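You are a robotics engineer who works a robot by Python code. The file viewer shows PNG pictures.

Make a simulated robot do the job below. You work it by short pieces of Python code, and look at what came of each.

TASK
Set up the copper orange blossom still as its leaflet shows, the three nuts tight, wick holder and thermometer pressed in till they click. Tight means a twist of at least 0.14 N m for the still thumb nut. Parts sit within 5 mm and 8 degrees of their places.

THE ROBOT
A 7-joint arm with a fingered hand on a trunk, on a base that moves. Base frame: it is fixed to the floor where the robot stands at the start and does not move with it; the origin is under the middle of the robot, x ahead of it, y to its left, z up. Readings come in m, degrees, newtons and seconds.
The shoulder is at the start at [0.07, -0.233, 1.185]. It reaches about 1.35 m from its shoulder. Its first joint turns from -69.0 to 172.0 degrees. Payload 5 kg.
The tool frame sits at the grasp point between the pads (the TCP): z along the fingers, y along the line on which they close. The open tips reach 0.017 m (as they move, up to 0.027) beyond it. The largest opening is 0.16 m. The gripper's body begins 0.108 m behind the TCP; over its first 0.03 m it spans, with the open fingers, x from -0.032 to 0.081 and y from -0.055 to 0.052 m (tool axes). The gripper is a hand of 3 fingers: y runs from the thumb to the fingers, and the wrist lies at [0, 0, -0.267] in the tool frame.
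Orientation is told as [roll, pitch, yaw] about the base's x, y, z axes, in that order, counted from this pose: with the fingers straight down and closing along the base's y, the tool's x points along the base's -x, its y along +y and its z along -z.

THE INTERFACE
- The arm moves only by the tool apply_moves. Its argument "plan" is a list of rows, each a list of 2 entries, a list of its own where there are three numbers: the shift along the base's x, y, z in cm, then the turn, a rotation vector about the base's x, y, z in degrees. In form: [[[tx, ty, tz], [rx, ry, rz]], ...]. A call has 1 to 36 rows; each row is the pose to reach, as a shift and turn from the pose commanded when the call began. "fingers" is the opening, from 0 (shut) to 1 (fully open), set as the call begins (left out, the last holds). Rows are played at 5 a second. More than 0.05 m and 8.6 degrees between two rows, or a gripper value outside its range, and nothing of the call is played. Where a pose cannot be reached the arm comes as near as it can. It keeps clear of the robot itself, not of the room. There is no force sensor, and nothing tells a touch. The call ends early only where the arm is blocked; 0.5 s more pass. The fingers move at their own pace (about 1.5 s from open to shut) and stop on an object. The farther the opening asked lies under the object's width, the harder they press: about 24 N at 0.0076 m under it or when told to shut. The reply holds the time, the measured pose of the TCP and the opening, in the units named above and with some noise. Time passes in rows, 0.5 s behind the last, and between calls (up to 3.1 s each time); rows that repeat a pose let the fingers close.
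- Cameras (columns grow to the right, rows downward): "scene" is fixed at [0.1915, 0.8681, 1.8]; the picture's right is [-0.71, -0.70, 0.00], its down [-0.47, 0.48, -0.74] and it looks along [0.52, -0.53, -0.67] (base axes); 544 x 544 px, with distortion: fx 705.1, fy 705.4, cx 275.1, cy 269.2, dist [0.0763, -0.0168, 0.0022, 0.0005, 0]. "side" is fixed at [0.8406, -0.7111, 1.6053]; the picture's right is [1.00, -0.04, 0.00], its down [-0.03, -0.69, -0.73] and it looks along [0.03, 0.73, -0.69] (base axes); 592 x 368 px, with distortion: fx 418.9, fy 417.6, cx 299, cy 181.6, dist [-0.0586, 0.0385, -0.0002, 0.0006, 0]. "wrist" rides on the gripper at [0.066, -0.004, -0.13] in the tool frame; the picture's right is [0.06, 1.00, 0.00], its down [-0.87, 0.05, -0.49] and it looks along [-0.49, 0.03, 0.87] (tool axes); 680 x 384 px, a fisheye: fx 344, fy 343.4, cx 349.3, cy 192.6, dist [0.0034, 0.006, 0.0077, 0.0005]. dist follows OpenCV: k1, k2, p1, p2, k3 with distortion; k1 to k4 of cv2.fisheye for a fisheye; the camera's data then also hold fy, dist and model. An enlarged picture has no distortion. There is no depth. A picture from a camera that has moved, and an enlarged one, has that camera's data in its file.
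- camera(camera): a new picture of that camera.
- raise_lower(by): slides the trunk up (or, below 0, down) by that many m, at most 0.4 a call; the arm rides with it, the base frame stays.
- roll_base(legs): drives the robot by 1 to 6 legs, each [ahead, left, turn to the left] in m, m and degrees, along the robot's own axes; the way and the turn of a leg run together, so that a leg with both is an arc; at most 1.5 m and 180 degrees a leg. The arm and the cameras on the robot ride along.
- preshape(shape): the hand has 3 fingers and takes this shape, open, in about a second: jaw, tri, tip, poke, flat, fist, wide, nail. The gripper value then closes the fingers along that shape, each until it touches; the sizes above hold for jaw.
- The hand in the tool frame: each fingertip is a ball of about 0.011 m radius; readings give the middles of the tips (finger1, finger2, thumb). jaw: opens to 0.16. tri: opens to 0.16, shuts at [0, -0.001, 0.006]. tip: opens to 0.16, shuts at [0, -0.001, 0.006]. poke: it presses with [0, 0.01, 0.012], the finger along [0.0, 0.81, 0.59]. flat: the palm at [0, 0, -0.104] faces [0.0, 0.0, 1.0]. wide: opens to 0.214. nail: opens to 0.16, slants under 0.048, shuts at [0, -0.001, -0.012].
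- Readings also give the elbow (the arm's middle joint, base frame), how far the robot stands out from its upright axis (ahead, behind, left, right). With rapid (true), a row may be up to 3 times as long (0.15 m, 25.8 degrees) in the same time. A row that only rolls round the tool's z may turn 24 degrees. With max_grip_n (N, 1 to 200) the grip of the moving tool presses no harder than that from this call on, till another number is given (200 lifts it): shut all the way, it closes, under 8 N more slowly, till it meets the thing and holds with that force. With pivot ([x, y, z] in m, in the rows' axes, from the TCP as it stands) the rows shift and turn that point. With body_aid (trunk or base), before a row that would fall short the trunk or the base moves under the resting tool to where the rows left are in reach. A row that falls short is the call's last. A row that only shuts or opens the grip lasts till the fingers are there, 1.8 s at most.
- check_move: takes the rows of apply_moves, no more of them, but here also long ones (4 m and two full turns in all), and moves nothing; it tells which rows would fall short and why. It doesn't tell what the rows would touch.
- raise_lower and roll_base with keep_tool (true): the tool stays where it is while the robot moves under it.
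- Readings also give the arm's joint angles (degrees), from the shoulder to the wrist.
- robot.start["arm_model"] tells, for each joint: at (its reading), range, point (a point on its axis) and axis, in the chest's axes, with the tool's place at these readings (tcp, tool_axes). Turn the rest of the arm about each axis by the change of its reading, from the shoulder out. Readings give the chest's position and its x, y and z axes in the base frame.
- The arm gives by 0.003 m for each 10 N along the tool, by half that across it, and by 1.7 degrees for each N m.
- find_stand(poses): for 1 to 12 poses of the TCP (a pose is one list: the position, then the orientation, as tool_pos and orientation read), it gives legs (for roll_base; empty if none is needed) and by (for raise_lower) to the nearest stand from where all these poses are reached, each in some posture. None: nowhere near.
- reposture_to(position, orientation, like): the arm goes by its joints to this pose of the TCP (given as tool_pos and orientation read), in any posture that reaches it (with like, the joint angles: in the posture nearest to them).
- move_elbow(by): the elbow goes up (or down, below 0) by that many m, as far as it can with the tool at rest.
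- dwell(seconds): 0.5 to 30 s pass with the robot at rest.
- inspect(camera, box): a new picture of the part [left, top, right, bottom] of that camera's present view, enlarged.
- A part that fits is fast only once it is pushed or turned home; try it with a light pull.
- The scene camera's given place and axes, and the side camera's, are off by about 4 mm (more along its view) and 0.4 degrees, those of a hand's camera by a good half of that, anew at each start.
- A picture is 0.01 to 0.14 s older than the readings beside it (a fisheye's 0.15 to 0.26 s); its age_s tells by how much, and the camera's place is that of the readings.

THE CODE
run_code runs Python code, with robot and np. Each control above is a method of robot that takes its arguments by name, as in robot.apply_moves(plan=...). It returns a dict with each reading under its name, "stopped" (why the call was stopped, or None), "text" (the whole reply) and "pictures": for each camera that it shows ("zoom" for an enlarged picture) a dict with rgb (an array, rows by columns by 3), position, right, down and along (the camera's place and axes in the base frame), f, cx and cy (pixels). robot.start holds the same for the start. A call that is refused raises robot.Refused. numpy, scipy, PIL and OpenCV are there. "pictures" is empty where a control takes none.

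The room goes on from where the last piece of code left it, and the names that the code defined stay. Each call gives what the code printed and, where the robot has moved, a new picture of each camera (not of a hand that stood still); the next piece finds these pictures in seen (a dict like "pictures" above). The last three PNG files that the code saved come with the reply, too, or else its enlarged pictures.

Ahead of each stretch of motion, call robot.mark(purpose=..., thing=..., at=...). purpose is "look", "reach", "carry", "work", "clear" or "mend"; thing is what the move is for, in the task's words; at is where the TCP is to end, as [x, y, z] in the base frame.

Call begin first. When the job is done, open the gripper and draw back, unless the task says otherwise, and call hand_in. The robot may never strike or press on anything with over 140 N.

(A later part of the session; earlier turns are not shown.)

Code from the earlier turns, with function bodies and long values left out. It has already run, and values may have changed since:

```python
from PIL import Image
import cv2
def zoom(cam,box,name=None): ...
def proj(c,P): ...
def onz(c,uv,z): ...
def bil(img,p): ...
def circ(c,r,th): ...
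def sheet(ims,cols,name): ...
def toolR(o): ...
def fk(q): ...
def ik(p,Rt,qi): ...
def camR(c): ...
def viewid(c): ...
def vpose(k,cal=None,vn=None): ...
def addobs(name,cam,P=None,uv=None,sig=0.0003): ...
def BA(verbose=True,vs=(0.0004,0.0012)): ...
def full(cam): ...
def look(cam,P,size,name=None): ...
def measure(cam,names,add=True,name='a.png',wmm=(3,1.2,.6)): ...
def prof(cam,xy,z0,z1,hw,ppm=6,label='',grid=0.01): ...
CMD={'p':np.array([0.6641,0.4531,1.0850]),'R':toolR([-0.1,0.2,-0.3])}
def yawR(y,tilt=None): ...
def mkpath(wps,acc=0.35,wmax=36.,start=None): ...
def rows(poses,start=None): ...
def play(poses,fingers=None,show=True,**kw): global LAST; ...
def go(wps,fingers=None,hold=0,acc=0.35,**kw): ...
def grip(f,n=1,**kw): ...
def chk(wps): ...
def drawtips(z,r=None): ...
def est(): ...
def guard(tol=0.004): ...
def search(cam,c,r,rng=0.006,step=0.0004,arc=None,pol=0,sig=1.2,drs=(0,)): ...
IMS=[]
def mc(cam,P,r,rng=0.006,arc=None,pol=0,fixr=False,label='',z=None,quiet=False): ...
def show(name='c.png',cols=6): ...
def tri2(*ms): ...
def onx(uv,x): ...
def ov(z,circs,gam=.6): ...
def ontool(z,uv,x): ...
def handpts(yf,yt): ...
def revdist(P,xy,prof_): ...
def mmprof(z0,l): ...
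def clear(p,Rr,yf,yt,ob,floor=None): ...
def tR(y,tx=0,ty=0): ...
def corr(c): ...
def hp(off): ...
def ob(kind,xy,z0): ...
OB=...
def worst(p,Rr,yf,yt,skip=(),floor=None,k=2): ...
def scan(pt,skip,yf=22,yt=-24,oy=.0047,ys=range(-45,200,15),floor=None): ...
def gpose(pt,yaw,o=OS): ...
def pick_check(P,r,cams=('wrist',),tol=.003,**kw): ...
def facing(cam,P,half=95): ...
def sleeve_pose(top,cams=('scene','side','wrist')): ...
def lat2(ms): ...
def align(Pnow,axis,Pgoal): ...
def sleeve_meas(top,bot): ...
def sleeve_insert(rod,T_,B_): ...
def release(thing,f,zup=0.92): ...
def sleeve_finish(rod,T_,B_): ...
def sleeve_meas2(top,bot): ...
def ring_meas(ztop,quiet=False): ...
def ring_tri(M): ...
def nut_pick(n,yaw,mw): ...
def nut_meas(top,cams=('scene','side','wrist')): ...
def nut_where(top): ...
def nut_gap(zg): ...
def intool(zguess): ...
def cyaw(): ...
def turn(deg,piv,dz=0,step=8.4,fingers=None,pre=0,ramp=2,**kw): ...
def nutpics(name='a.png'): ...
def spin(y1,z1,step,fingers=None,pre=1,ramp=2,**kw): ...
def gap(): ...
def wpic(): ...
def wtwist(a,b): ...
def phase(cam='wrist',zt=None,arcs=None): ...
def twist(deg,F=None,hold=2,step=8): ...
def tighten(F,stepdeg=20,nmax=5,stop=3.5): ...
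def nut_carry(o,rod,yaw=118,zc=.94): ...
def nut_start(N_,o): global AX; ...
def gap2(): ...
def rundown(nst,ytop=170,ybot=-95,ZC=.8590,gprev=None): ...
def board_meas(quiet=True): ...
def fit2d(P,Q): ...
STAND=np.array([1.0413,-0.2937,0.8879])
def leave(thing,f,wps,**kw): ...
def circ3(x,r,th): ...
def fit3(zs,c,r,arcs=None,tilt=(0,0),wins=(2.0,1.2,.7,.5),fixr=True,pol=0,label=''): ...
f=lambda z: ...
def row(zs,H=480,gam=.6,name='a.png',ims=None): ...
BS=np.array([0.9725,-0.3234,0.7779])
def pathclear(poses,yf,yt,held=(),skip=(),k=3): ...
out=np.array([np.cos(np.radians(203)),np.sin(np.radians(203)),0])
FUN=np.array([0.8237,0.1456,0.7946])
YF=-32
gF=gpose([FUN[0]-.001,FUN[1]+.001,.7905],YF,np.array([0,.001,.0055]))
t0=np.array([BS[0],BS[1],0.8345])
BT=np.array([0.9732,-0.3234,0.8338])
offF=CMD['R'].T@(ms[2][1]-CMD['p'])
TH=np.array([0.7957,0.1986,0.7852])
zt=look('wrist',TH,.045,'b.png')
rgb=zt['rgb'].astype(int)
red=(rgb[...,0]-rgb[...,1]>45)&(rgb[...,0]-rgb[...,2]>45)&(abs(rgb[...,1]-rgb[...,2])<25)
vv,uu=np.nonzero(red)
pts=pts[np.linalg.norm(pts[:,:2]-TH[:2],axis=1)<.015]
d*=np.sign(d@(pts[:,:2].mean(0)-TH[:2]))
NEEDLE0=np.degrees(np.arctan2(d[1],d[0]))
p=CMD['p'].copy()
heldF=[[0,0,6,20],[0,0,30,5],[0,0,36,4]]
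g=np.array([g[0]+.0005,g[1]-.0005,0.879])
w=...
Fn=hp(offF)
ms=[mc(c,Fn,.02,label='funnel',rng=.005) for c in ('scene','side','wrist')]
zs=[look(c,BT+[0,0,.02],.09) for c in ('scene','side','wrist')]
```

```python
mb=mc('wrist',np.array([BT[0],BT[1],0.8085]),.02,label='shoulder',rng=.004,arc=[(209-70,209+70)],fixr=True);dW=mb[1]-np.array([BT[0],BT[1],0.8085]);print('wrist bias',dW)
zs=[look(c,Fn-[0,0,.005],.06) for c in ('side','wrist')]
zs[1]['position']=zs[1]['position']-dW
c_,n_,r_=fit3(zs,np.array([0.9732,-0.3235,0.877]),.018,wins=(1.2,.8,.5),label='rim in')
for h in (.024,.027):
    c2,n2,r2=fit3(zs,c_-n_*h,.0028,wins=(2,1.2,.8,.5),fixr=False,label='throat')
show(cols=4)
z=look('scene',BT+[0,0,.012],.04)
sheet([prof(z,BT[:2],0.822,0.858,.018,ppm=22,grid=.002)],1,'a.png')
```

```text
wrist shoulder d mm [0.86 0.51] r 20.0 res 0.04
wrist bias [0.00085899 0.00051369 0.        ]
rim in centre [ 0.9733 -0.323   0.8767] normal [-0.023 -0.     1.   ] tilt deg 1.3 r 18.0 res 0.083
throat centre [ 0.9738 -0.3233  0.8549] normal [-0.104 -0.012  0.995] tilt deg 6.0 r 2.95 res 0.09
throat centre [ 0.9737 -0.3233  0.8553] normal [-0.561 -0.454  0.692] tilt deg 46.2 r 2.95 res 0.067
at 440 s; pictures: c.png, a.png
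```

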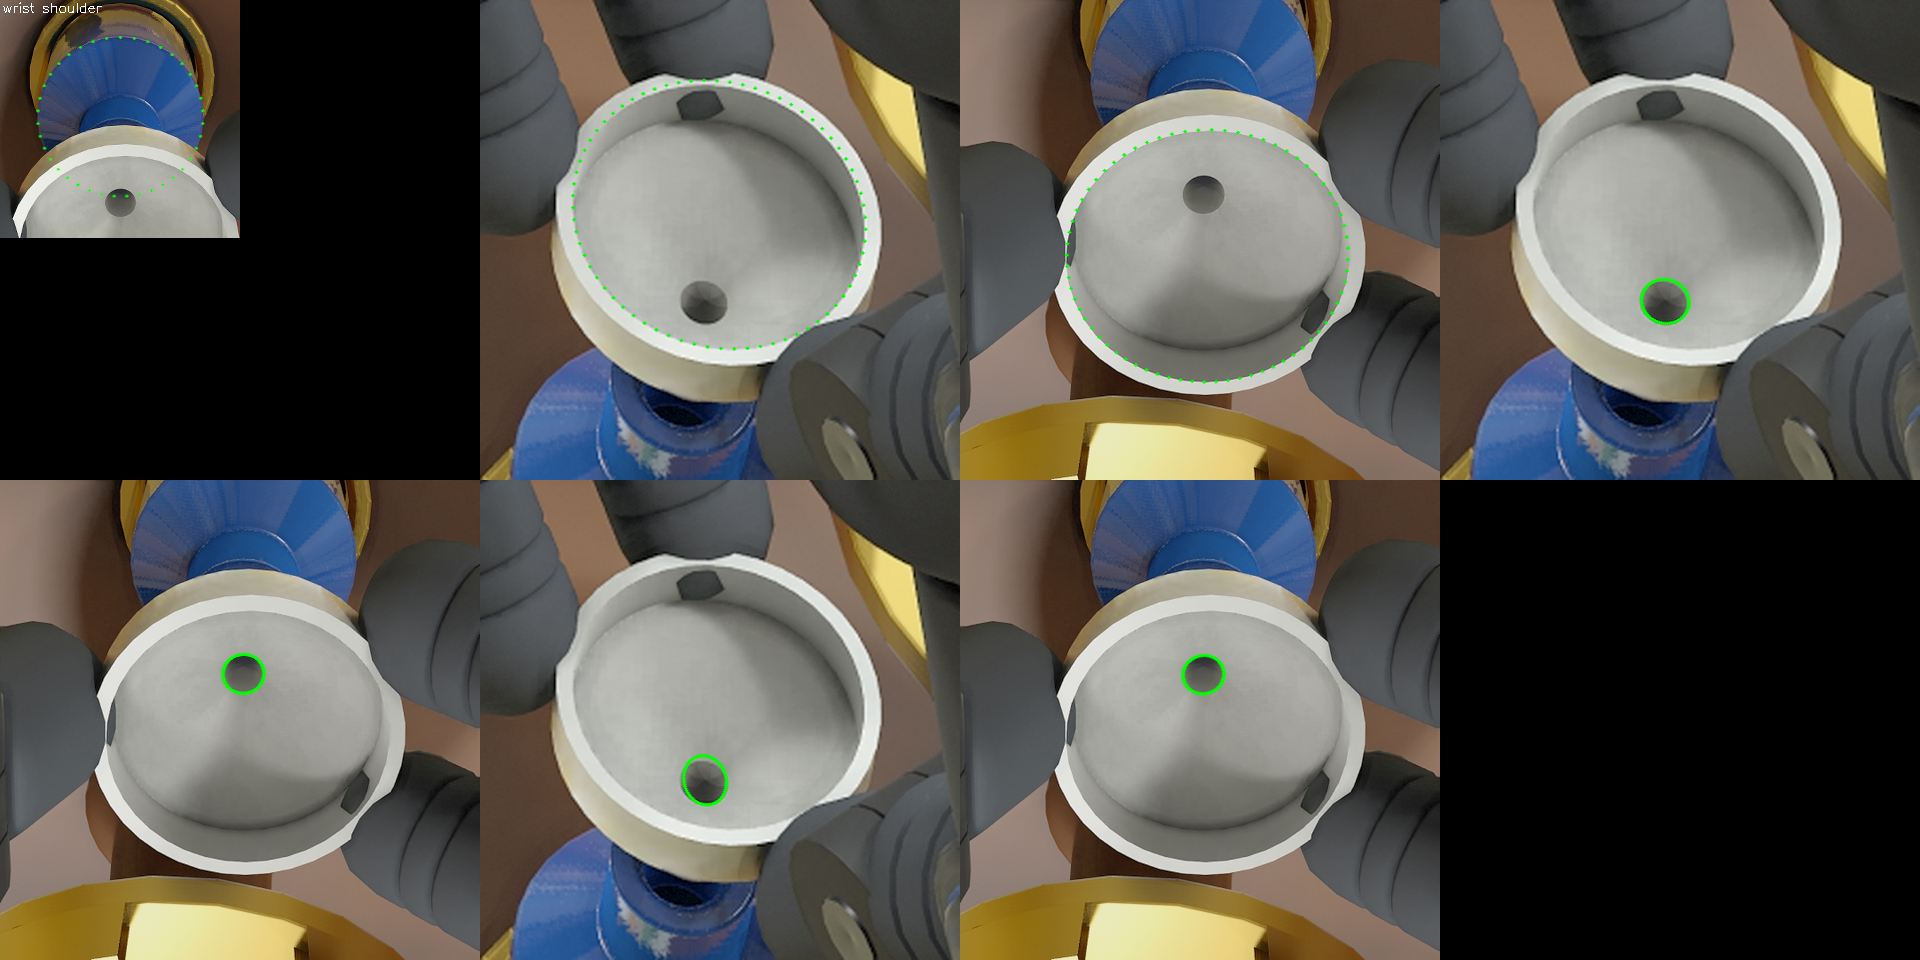

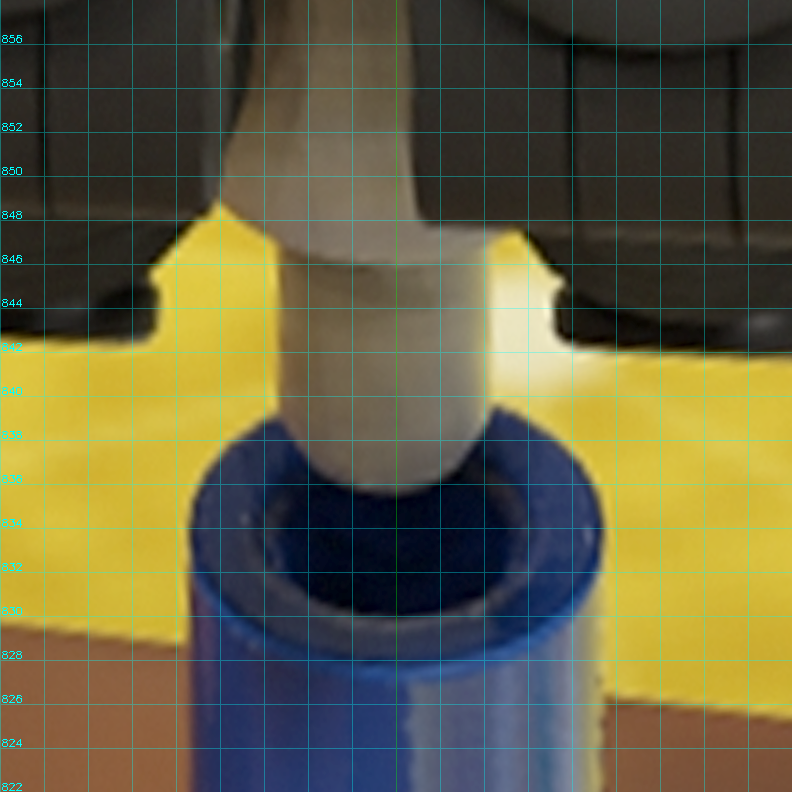

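```python
p=CMD['p'].copy()+[-.0010,-.0001,0]
robot.mark(purpose='carry',thing='funnel',at=[p[0],p[1],0.8605])
go([([p[0],p[1],0.877],None,.02,.001),([p[0],p[1],0.8605],None,.022)])
est()
mb=mc('wrist',np.array([BT[0],BT[1],0.8085]),.02,label='shoulder',rng=.004,arc=[(209-60,209+60)],fixr=True);dW=mb[1]-np.array([BT[0],BT[1],0.8085]);print('wrist bias',dW)
zs=[look(c,[BT[0],BT[1],0.854],.06) for c in ('side','wrist')]
zs[1]['position']=zs[1]['position']-dW
c_,n_,r_=fit3(zs,np.array([BT[0],BT[1],0.8587]),.018,wins=(1.5,.8,.5),label='rim in')
show(cols=4)
z=look('scene',BT+[0,0,.005],.04)
sheet([prof(z,BT[:2],0.815,0.851,.018,ppm=18,grid=.002)],1,'a.png')
```

```text
t 441.7 n 5 cmd [ 0.9729 -0.3241  0.8605] err mm [1.4 0.1 0.5] deg [ 0.22  0.01 -0.1 ] open 0.0307 tips [[0.0144, 0.0246, 0.0066], [-0.0155, 0.024, 0.0065], [0.0, -0.0276, 0.0057]] q [119.7, 48.2, -130.0, 102.7, -69.2, 14.9, 21.4]
bias mm: reading [1.4 0.1 0.5] camera [ 2. -0.  1.]
wrist shoulder d mm [-0.61 -0.95] r 20.0 res 0.02
wrist bias [-0.00061056 -0.00094776  0.        ]
rim in centre [ 0.9731 -0.3227  0.8594] normal [-0.019 -0.081  0.997] tilt deg 4.8 r 18.0 res 0.115
at 442 s; pictures: scene, wrist, side, c.png, a.png
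```

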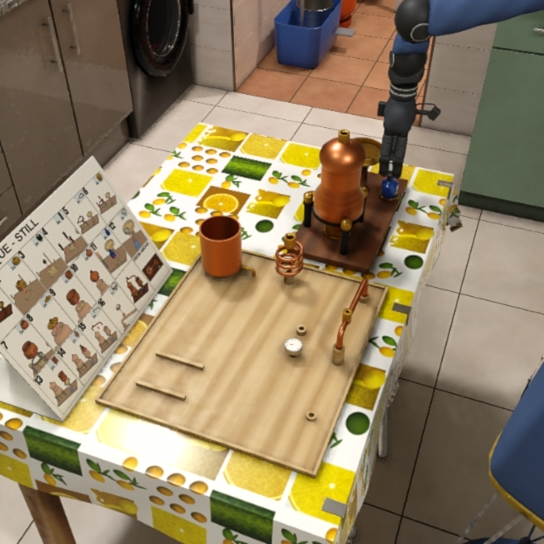

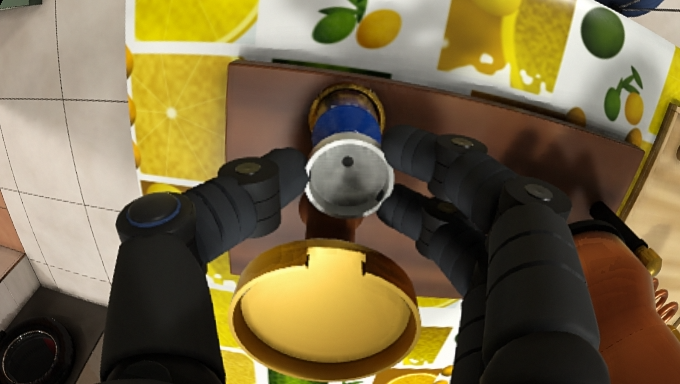

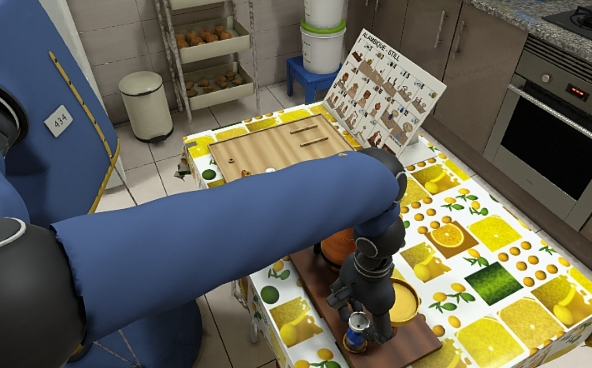

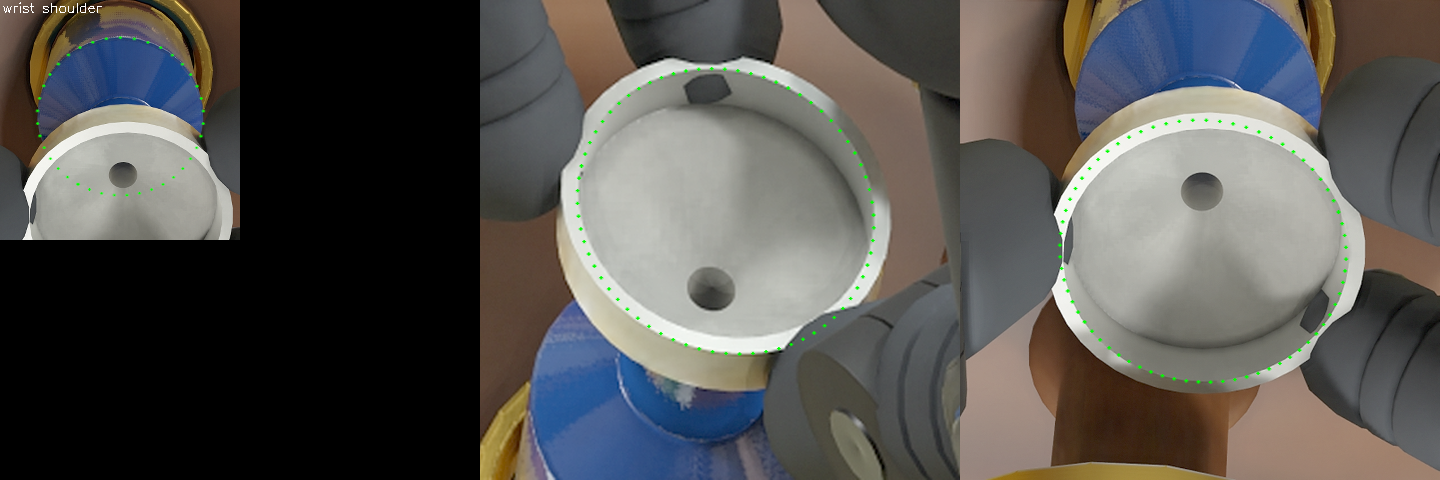

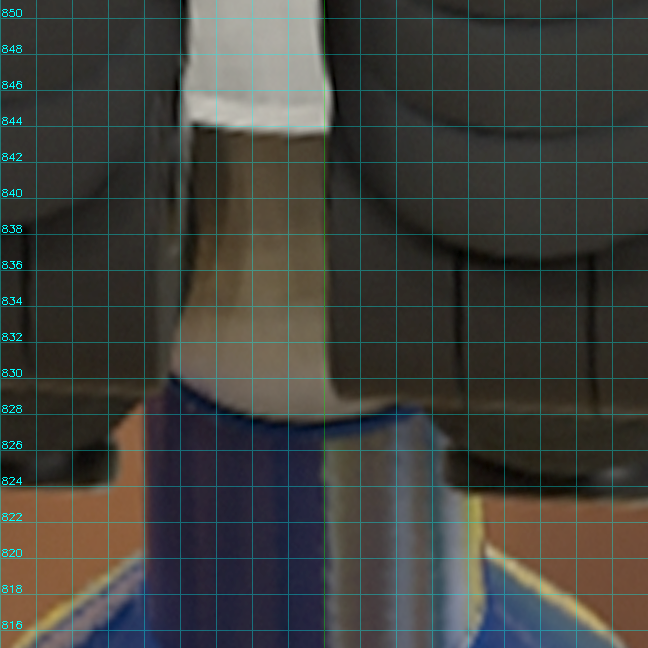

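```python
OB['bottle']=(BT[:2].copy(),[(0,.77),(.025,.7701),(.025,.778),(.02,.7781),(.02,.8085),(.0094,.8195),(.0094,.834),(.02,.85),(.02,.859),(0,.85901)])
COO=np.array([1.076,0.1292,0.8705]);YK=29
p=CMD['p'].copy()
release('funnel',.32,0.92)
w1=[([p[0],p[1],0.885],None,.08,.01),([*(p+out*.03)[:2],0.925],None,.15,.02),([0.82,-0.20,0.94],None,.22)]
assert pathclear(mkpath(w1),35.5,-37.5,k=4)>3
w=[([p[0],p[1],0.885],None,.08,.01),([*(p+out*.03)[:2],0.925],None,.15,.02),([0.81,-0.20,0.95],None,.25,.08),([0.85,0.03,0.96],None,.25)]
assert pathclear(mkpath(w),35.5,-37.5,k=4)>3
robot.mark(purpose='reach',thing='cooler',at=[COO[0],COO[1],0.856])
go(w)
w=[([COO[0]-.0015,COO[1]+.001,0.96],YK,.22,.04),([COO[0]-.0015,COO[1]+.001,0.90],None,.12)]
assert pathclear(mkpath(w),66,-68,k=4)>8
go(w,fingers=.70,max_grip_n=20)
est()
ms=[mc(c,COO,.044,label='cooler',rng=.004) for c in ('scene','side','wrist')];print(tri2(*ms[:2]))
f0=np.array([BT[0],BT[1],0.8587])
zs=[look(c,f0-[0,0,.005],.06) for c in ('scene','side')];IMS.clear()
c_,n_,r_=fit3(zs,f0,.018,wins=(1.2,.8,.5),label='funnel')
zs=[look(c,STAND-[0,0,.005],.125) for c in ('scene','side')]
c_,n_,r_=fit3(zs,STAND,.049,wins=(1,.7,.5),label='dish out',fixr=False)
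show(cols=4)
```

```text
t 442.9 n 1 cmd [ 0.9729 -0.3241  0.8605] err mm [ 1.2 -0.2  0.5] deg [ 0.22  0.01 -0.1 ] open 0.0493 tips [[0.0143, 0.0349, 0.0072], [-0.0148, 0.036, 0.0072], [-0.0004, -0.0364, 0.0052]] q [119.7, 48.3, -130.0, 102.7, -69.2, 14.9, 21.4]
path clearance [('bottle', 7.0), ('stand', 12.8), ('rodR', 51.8), ('still', 70.1)]
path clearance [('bottle', 7.0), ('stand', 12.7), ('still', 46.3), ('rodR', 51.8)]
t 446.4 n 15 cmd [0.85 0.03 0.96] err mm [0.8 0.1 1. ] deg [ 0.18  0.1  -0.2 ] open 0.0493 tips [[0.0143, 0.0349, 0.0072], [-0.0148, 0.036, 0.0072], [-0.0004, -0.0364, 0.0052]] q [122.4, 24.7, -113.3, 119.0, -68.1, 21.1, 63.4]
path clearance [('cooler', 22.5), ('still', 59.7), ('coil', 73.2), ('rodL', 95.5)]
t 448.9 n 11 cmd [1.0745 0.1302 0.9   ] err mm [1.5 0.  0.1] deg [ 0.18  0.1  -0.1 ] open 0.1094 tips [[0.0152, 0.0673, 0.0058], [-0.0144, 0.0659, 0.0059], [0.0001, -0.0682, 0.0052]] q [113.2, 6.7, -120.5, 80.2, -66.4, 27.0, 44.0]
bias mm: reading [1.5 0.  0.1] camera [ 3.4  0.6 -0.1]
scene cooler d mm [-0.32  0.49] r 43.77 res 0.03
side cooler d mm [-0.21  0.17] r 43.82 res 0.05
wrist cooler d mm [-0.85 -1.26] r 43.83 res 0.03
(array([1.0758428 , 0.1295566 , 0.87033788]), array([0., 0.]))
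funnel centre [ 0.973  -0.3229  0.858 ] normal [ 0.005 -0.004  1.   ] tilt deg 0.3 r 18.0 res 0.063
dish out centre [ 1.0415 -0.2936  0.8879] normal [ 0.003 -0.001  1.   ] tilt deg 0.2 r 49.0 res 0.054
at 449 s; pictures: scene, wrist, side, c.png
```

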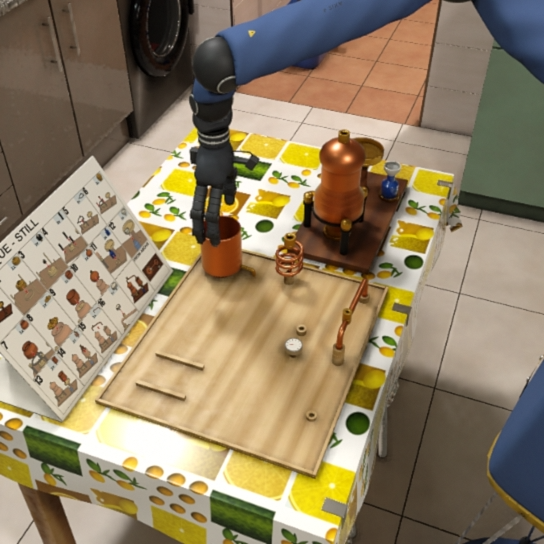

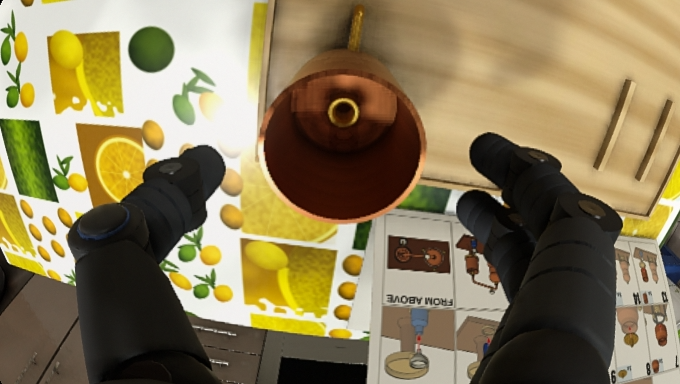

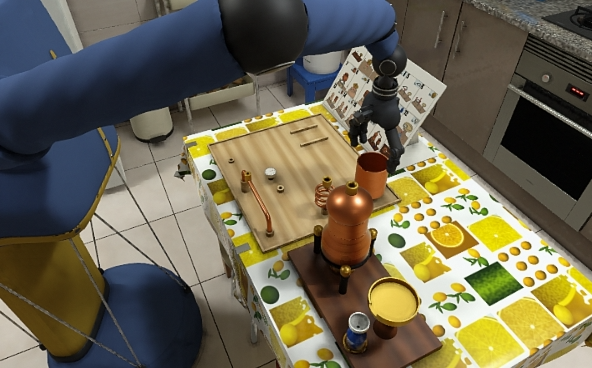

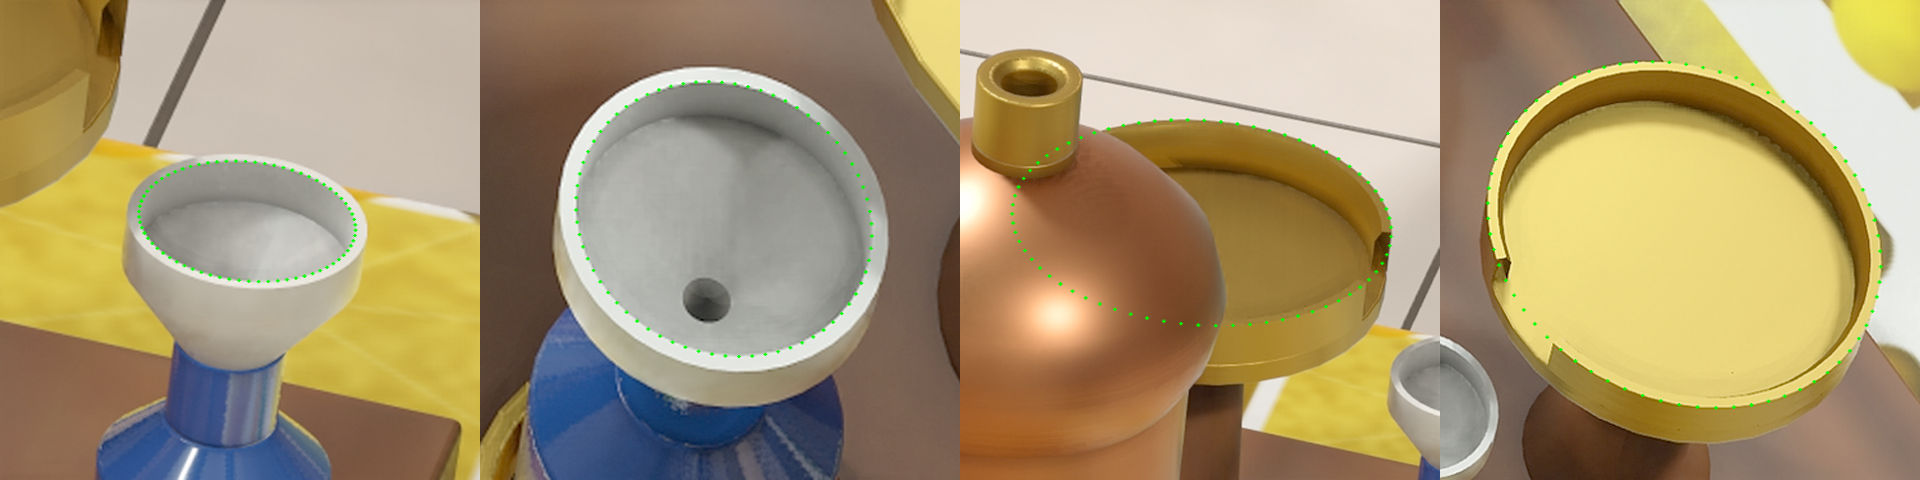

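```python
STAND=np.array([1.0415,-0.2936,0.8879]);COO=np.array([1.0758,0.1295,0.8704])
u=np.array([np.cos(np.radians(203.5)),np.sin(np.radians(203.5)),0])
S0=COO*[1,1,0]+u*.05+[0,0,.772]
zs=[look(c,S0,.09) for c in ('scene','side','wrist')]
ims=[]
for z in zs:
    im=(255*(z['rgb']/255.)**0.55).astype(np.uint8);k=640/im.shape[0];im=cv2.resize(im,None,fx=k,fy=k,interpolation=cv2.INTER_CUBIC)
    b=np.array([-.00085,-.00126,0]) if z is zs[2] else 0
    P=[COO*[1,1,0]+u*d+[0,0,.778]+b for d in np.arange(.044,.076,.005)]+[COO*[1,1,0]+u*.075+[0,0,h]+b for h in np.arange(.758,.778,.005)]+list(circ(COO*[1,1,0]+[0,0,.766]+b,.044,np.radians(np.arange(100,330,8))))
    for q in proj(z,np.array(P)): cv2.circle(im,(int((q[0]+.5)*k*16-8),int((q[1]+.5)*k*16-8)),24,(0,255,0),-1,cv2.LINE_AA,4)
    ims.append(im)
row(None,640,ims=ims)
zf=zoom('wrist',[380,225,460,285]);Image.fromarray(cv2.resize((255*(zf['rgb'][::-1,::-1]/255.)**.55).astype(np.uint8),None,fx=2.2,fy=2.2,interpolation=cv2.INTER_CUBIC)).save('b.png')
for h in (.775,.785):
    m=mc('wrist',np.array([COO[0]-.00085,COO[1]-.00126,h]),.0105,label='inner %g'%h,rng=.006)
m=mc('side',STAND,.0453,label='dish in',rng=.001,arc=[(-30,150)])
for h in (.873,.875,.877):
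    m=mc('side',STAND*[1,1,0]+[0,0,h],.045,label='floor %g'%h,rng=.001,arc=[(0,130)],fixr=True)
show()
```

```text
wrist inner 0.775 d mm [4.42 2.32] r 10.0 res 0.14
wrist inner 0.785 d mm [3.33 1.56] r 11.08 res 0.06
side dish in d mm [-0.01 -0.12] r 46.42 res 0.03
side floor 0.873 d mm [-1.67  0.72] r 45.0 res 0.19
side floor 0.875 d mm [-0.05  0.19] r 45.0 res 0.11
side floor 0.877 d mm [-0.48 -1.04] r 45.0 res 0.1
at 449 s; pictures: a.png, b.png, c.png
```

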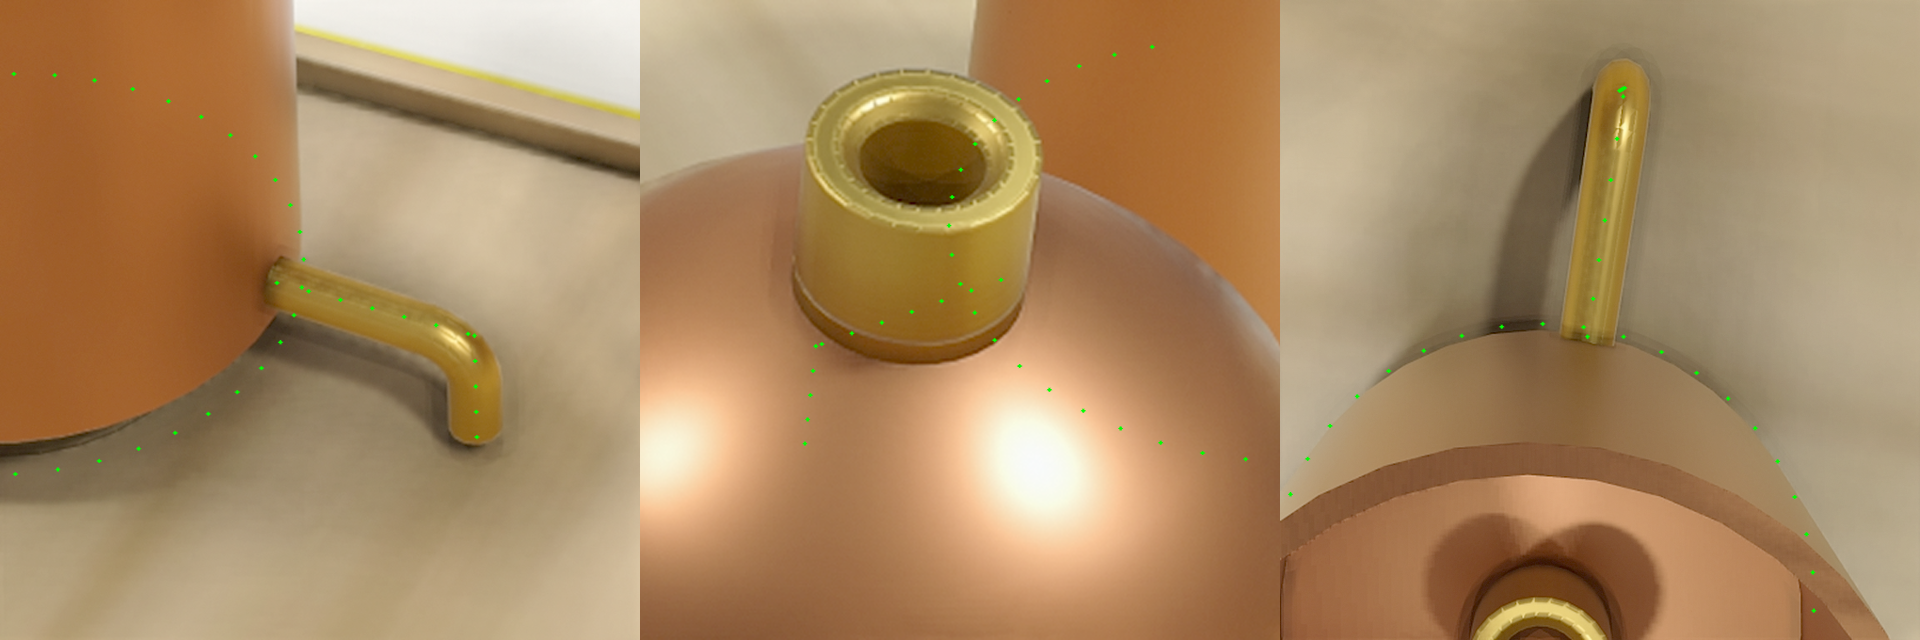

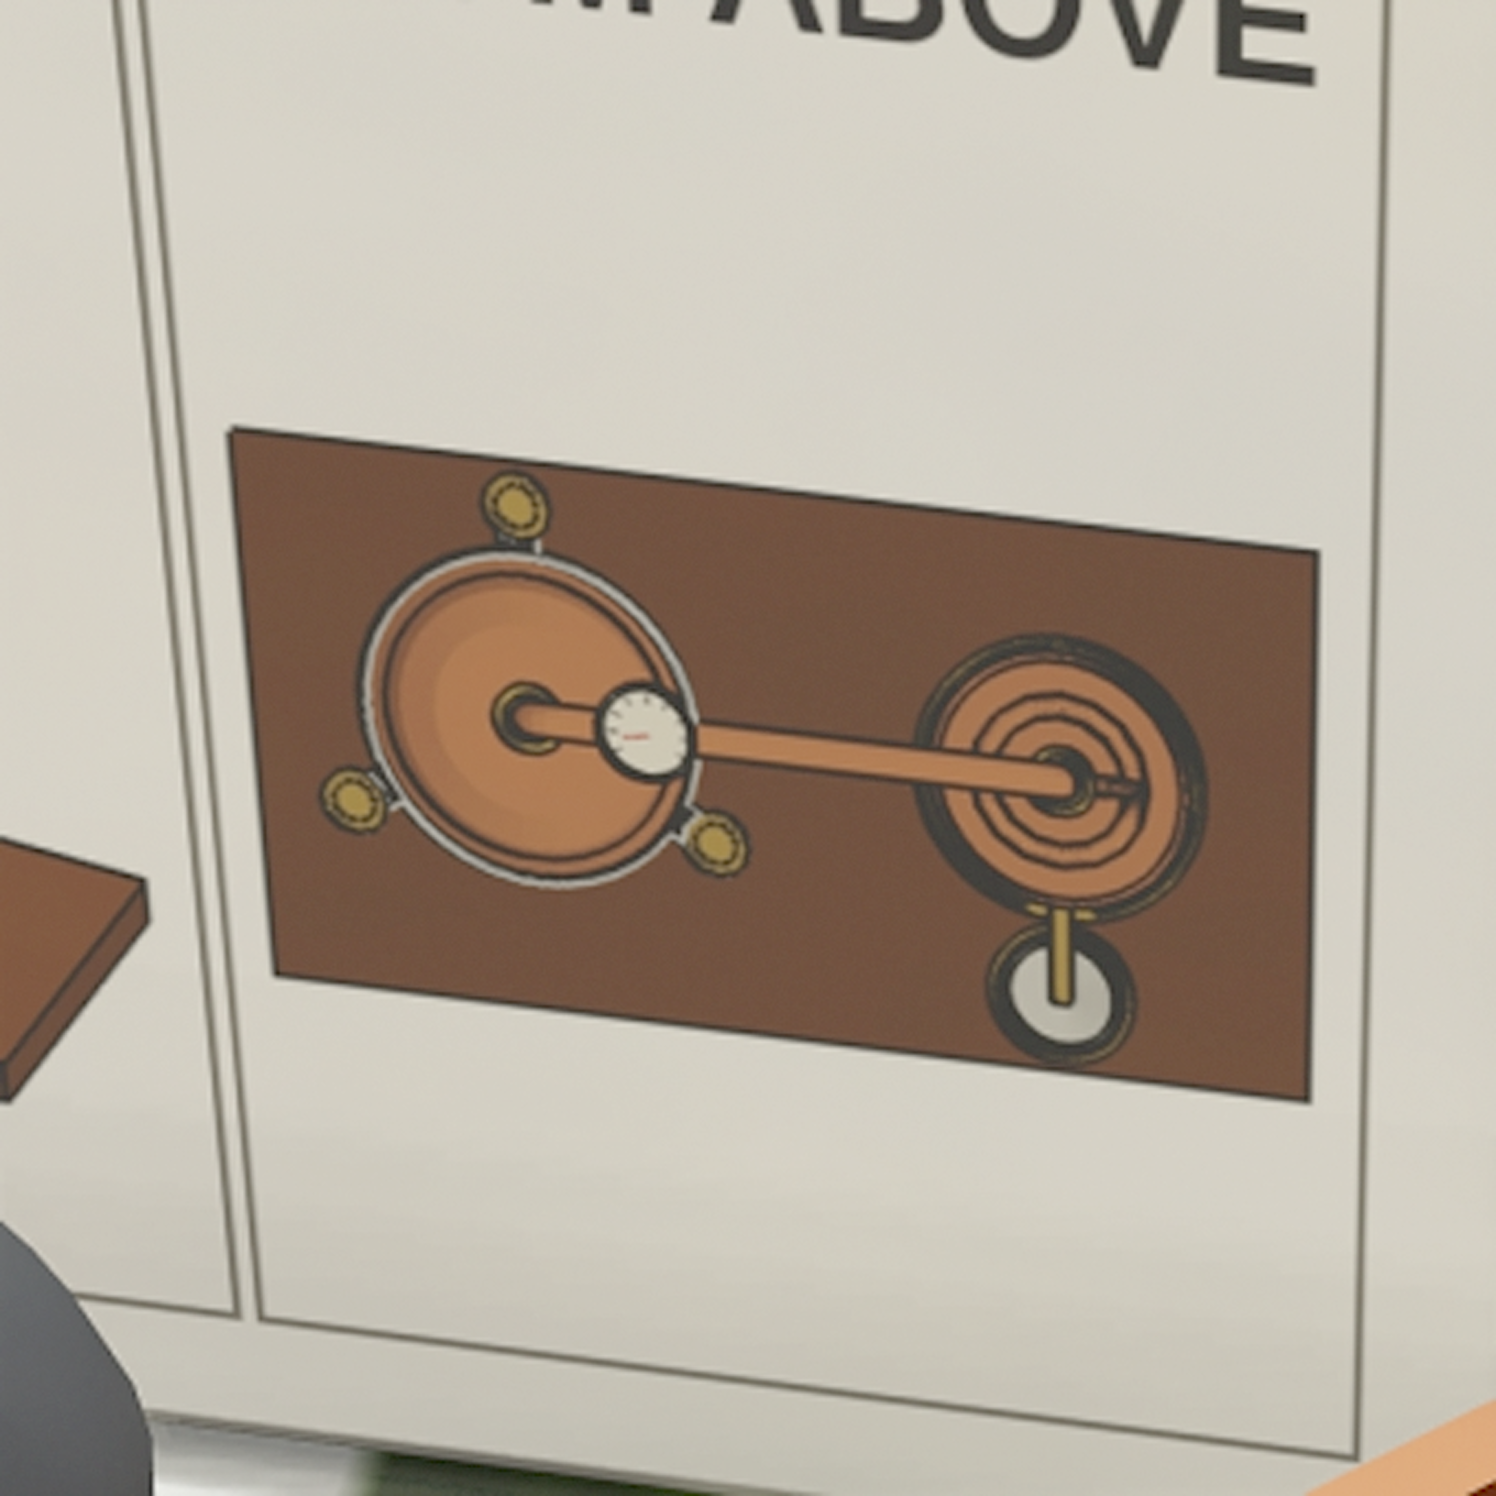

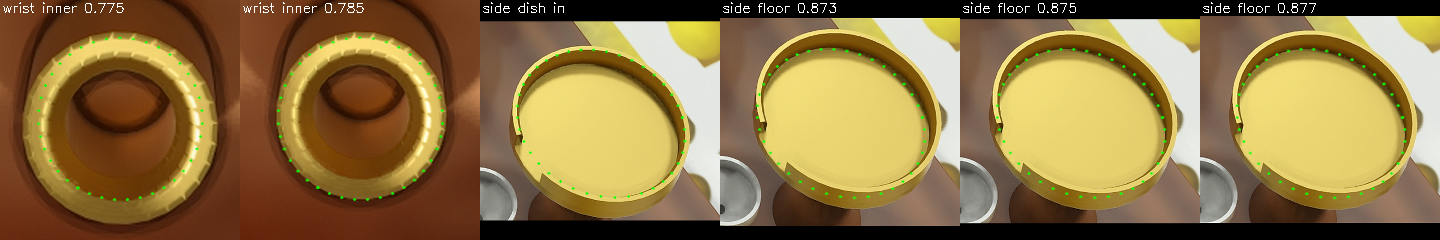

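```python
g=np.array([1.0739,0.1300,0.855])
robot.mark(purpose='reach',thing='cooler',at=g.tolist())
go([(g,None,.08)])
guard()
pick_check(np.array([1.0745,0.1292,COO[2]]),.0438)
grip(0,max_grip_n=20)
est()
ms=[mc(c,COO,.0438,label='cooler',rng=.004) for c in ('scene','side','wrist')];print(tri2(*ms[:2]))
offK=CMD['R'].T@(ms[2][1]-CMD['p']);print(offK)
show()
```

```text
t 450.3 n 4 cmd [1.0739 0.13   0.855 ] err mm [1.4 0.3 0.4] deg [ 0.22  0.01 -0.1 ] open 0.1094 tips [[0.0152, 0.0673, 0.0058], [-0.0144, 0.0659, 0.0059], [0.0001, -0.0682, 0.0052]] q [110.0, 6.7, -120.9, 80.2, -65.0, 24.0, 44.4]
wrist check d mm [ 0.51 -0.39] r 43.96 res 0.04
t 452.0 n 1 cmd [1.0739 0.13   0.855 ] err mm [1.6 0.2 0.4] deg [ 0.22  0.01 -0.2 ] open 0.079 tips [[0.0151, 0.0472, 0.0063], [-0.0149, 0.0489, 0.0062], [-0.0002, -0.0542, 0.0052]] q [110.0, 6.7, -120.8, 80.2, -64.9, 24.1, 44.5]
bias mm: reading [1.6 0.2 0.4] camera [ 2.6  2.1 -0.1]
scene cooler d mm [0.13 0.07] r 43.78 res 0.05
side cooler d mm [-0.05  0.04] r 43.81 res 0.05
wrist cooler d mm [-0.25 -1.06] r 44.17 res 0.05
(array([1.07582139, 0.12959231, 0.87041161]), array([0.07, 0.07]))
[-0.00068878 -0.00216366 -0.0154    ]
at 452 s; pictures: scene, wrist, side, c.png
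```

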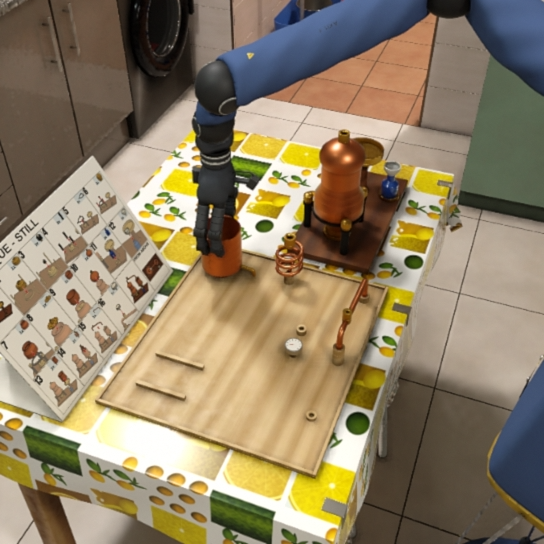

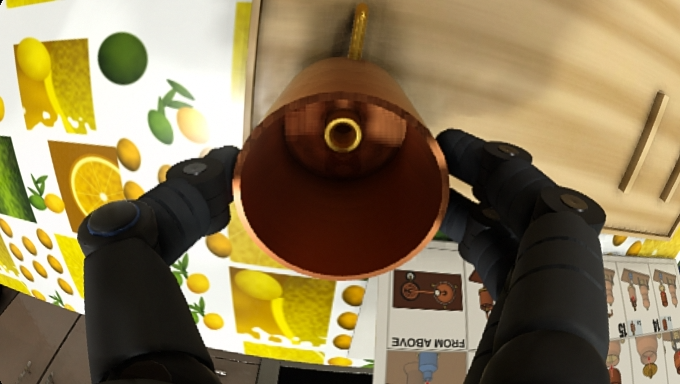

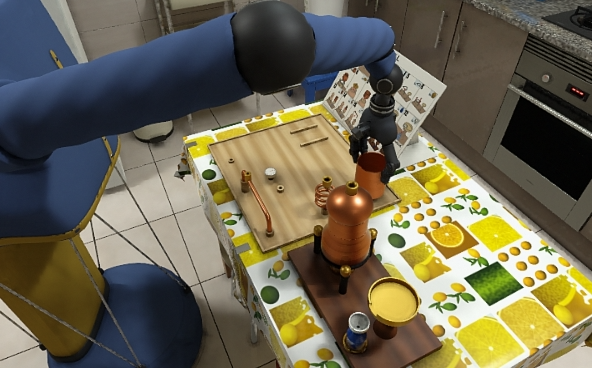

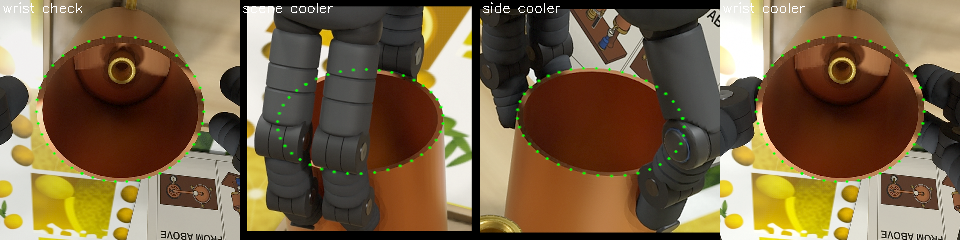

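```python
OB.pop('cooler')
p=CMD['p'].copy()
st=CMD['R'].T@u
heldK=[[0,-2,20,44],[0,-2,42,44]]+[[40*np.cos(a),-2+40*np.sin(a),80,4.5] for a in np.radians(np.arange(0,360,20))]+[[st[0]*d,-2+st[1]*d,77,4] for d in (50,60,70)]+[[st[0]*75,-2+st[1]*75,93,4]]
g=STAND-CMD['R']@offK;g=np.array([g[0]+.0003,g[1]-.0003,0.980])
robot.mark(purpose='carry',thing='cooler',at=[g[0],g[1],0.9585])
w=[([p[0],p[1],0.90],None,.1,.01),([1.09,0.11,0.98],None,.18,.04),([1.15,-0.14,1.01],None,.22,.1),([g[0],g[1],1.01],None,.2,.012),(g,None,.07)]
assert pathclear(mkpath(w),48,-54,heldK,k=4)>5
chk(w)
go(w)
est()
Kn=hp(offK)
ms=[mc(c,Kn,.0438,label='cooler',rng=.005) for c in ('scene','side','wrist')];print(Kn,tri2(*ms[:2]))
show()
zs=[look(c,STAND+u*.03+[0,0,.01],.16) for c in ('scene','side','wrist')]
row(zs,640)
```

```text
path clearance [('stand', 7.0), ('bottle', 24.0), ('coil', 40.9), ('still', 43.0)]
every row is in reach
fingertips at the last pose, as now bent (base frame): [[1.005, -0.259, 0.974], [1.031, -0.243, 0.974], [1.068, -0.34, 0.975]]
t 456.5 n 20 cmd [ 1.0401 -0.2923  0.98  ] err mm [-1.3 -0.4  0. ] deg [ 0.22  0.01 -0.1 ] open 0.0784 tips [[0.0151, 0.0472, 0.0063], [-0.015, 0.0479, 0.006], [-0.0002, -0.0542, 0.0052]] q [127.9, 38.3, -134.2, 93.0, -70.0, 27.6, 19.1]
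bias mm: reading [-1.3 -0.4  0. ] camera [-0.5 -0.8 -1. ]
scene cooler d mm [-1.83  1.09] r 43.81 res 0.04
side cooler d mm [-0.99 -0.62] r 43.88 res 0.05
wrist cooler d mm [-0.05  0.21] r 44.17 res 0.05
[ 1.0418 -0.2939  0.9954] (array([ 1.04097366, -0.29402323,  0.99458619]), array([0.11, 0.11]))
at 457 s; pictures: scene, wrist, side, c.png, a.png
```

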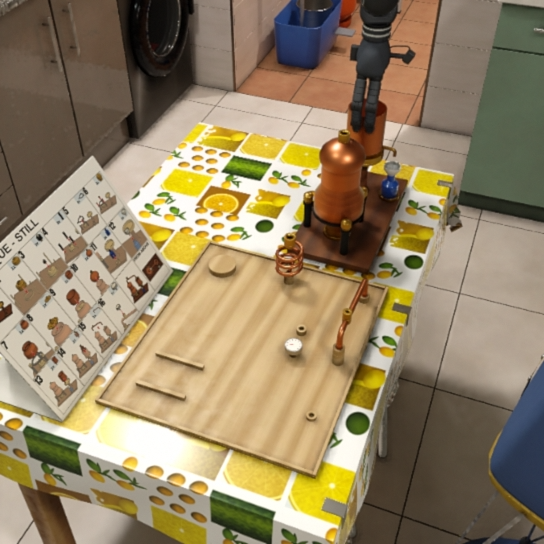

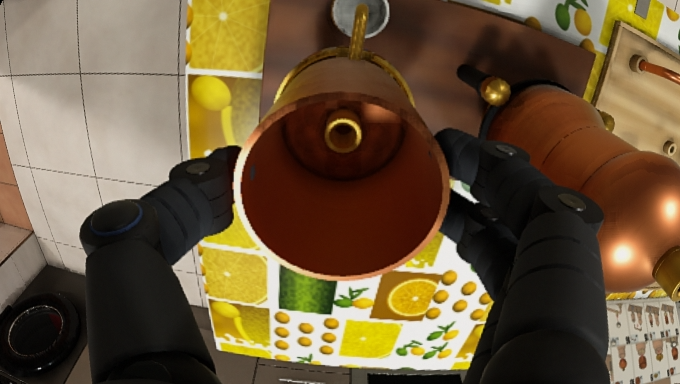

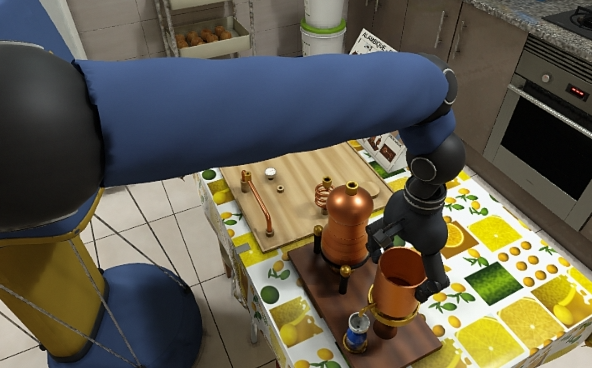

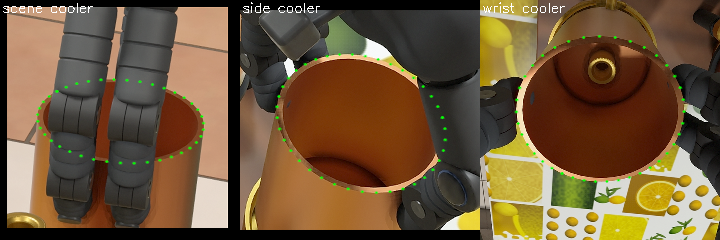

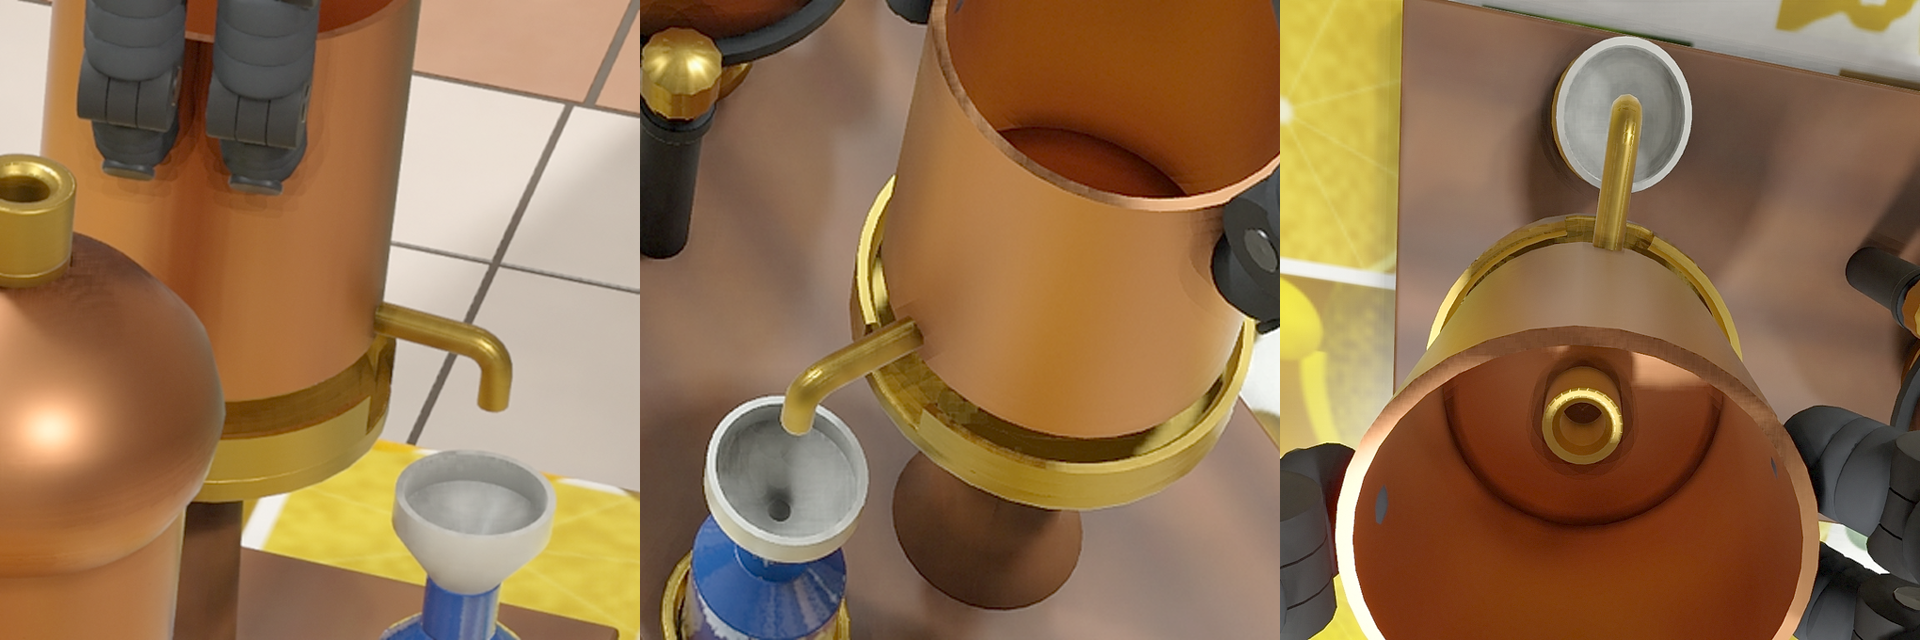

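```python
Hn=np.array([0.9696,-0.1268,1.0347])
ms=[mc(c,Hn,.0118,label='hel',rng=.003) for c in ('scene','side')];print(tri2(*ms),lat2(ms))
ms=[mc(c,Hn-[0,0,.002],.0066,label='hel in',rng=.002) for c in ('scene','side')];print(tri2(*ms),lat2(ms))
LA=np.array([0.7244,0.1502]);LB=np.array([0.7945,-0.0132])
ims=[]
for L,z0,z1 in ((LA,.75,.86),(LB,.745,.855)):
    for c in ('scene','side'):
        z=look(c,[L[0],L[1],(z0+z1)/2],.11);ims.append(prof(z,L,z0,z1,.025,ppm=9,label=c,grid=.005))
sheet(ims,4,'a.png');show()
```

```text
scene hel d mm [-0.78  1.7 ] r 12.01 res 0.06
side hel d mm [-0.17  0.11] r 11.61 res 0.08
(array([ 0.96955853, -0.12600151,  1.03401528]), array([0.03, 0.03])) [ 0.96956966 -0.12605577]
scene hel in d mm [-0.39  1.16] r 6.09 res 0.09
side hel in d mm [0.02 0.56] r 6.41 res 0.03
(array([ 0.96960388, -0.12602275,  1.03242396]), array([0.09, 0.09])) [ 0.96963624 -0.12618062]
at 457 s; pictures: a.png, c.png
```

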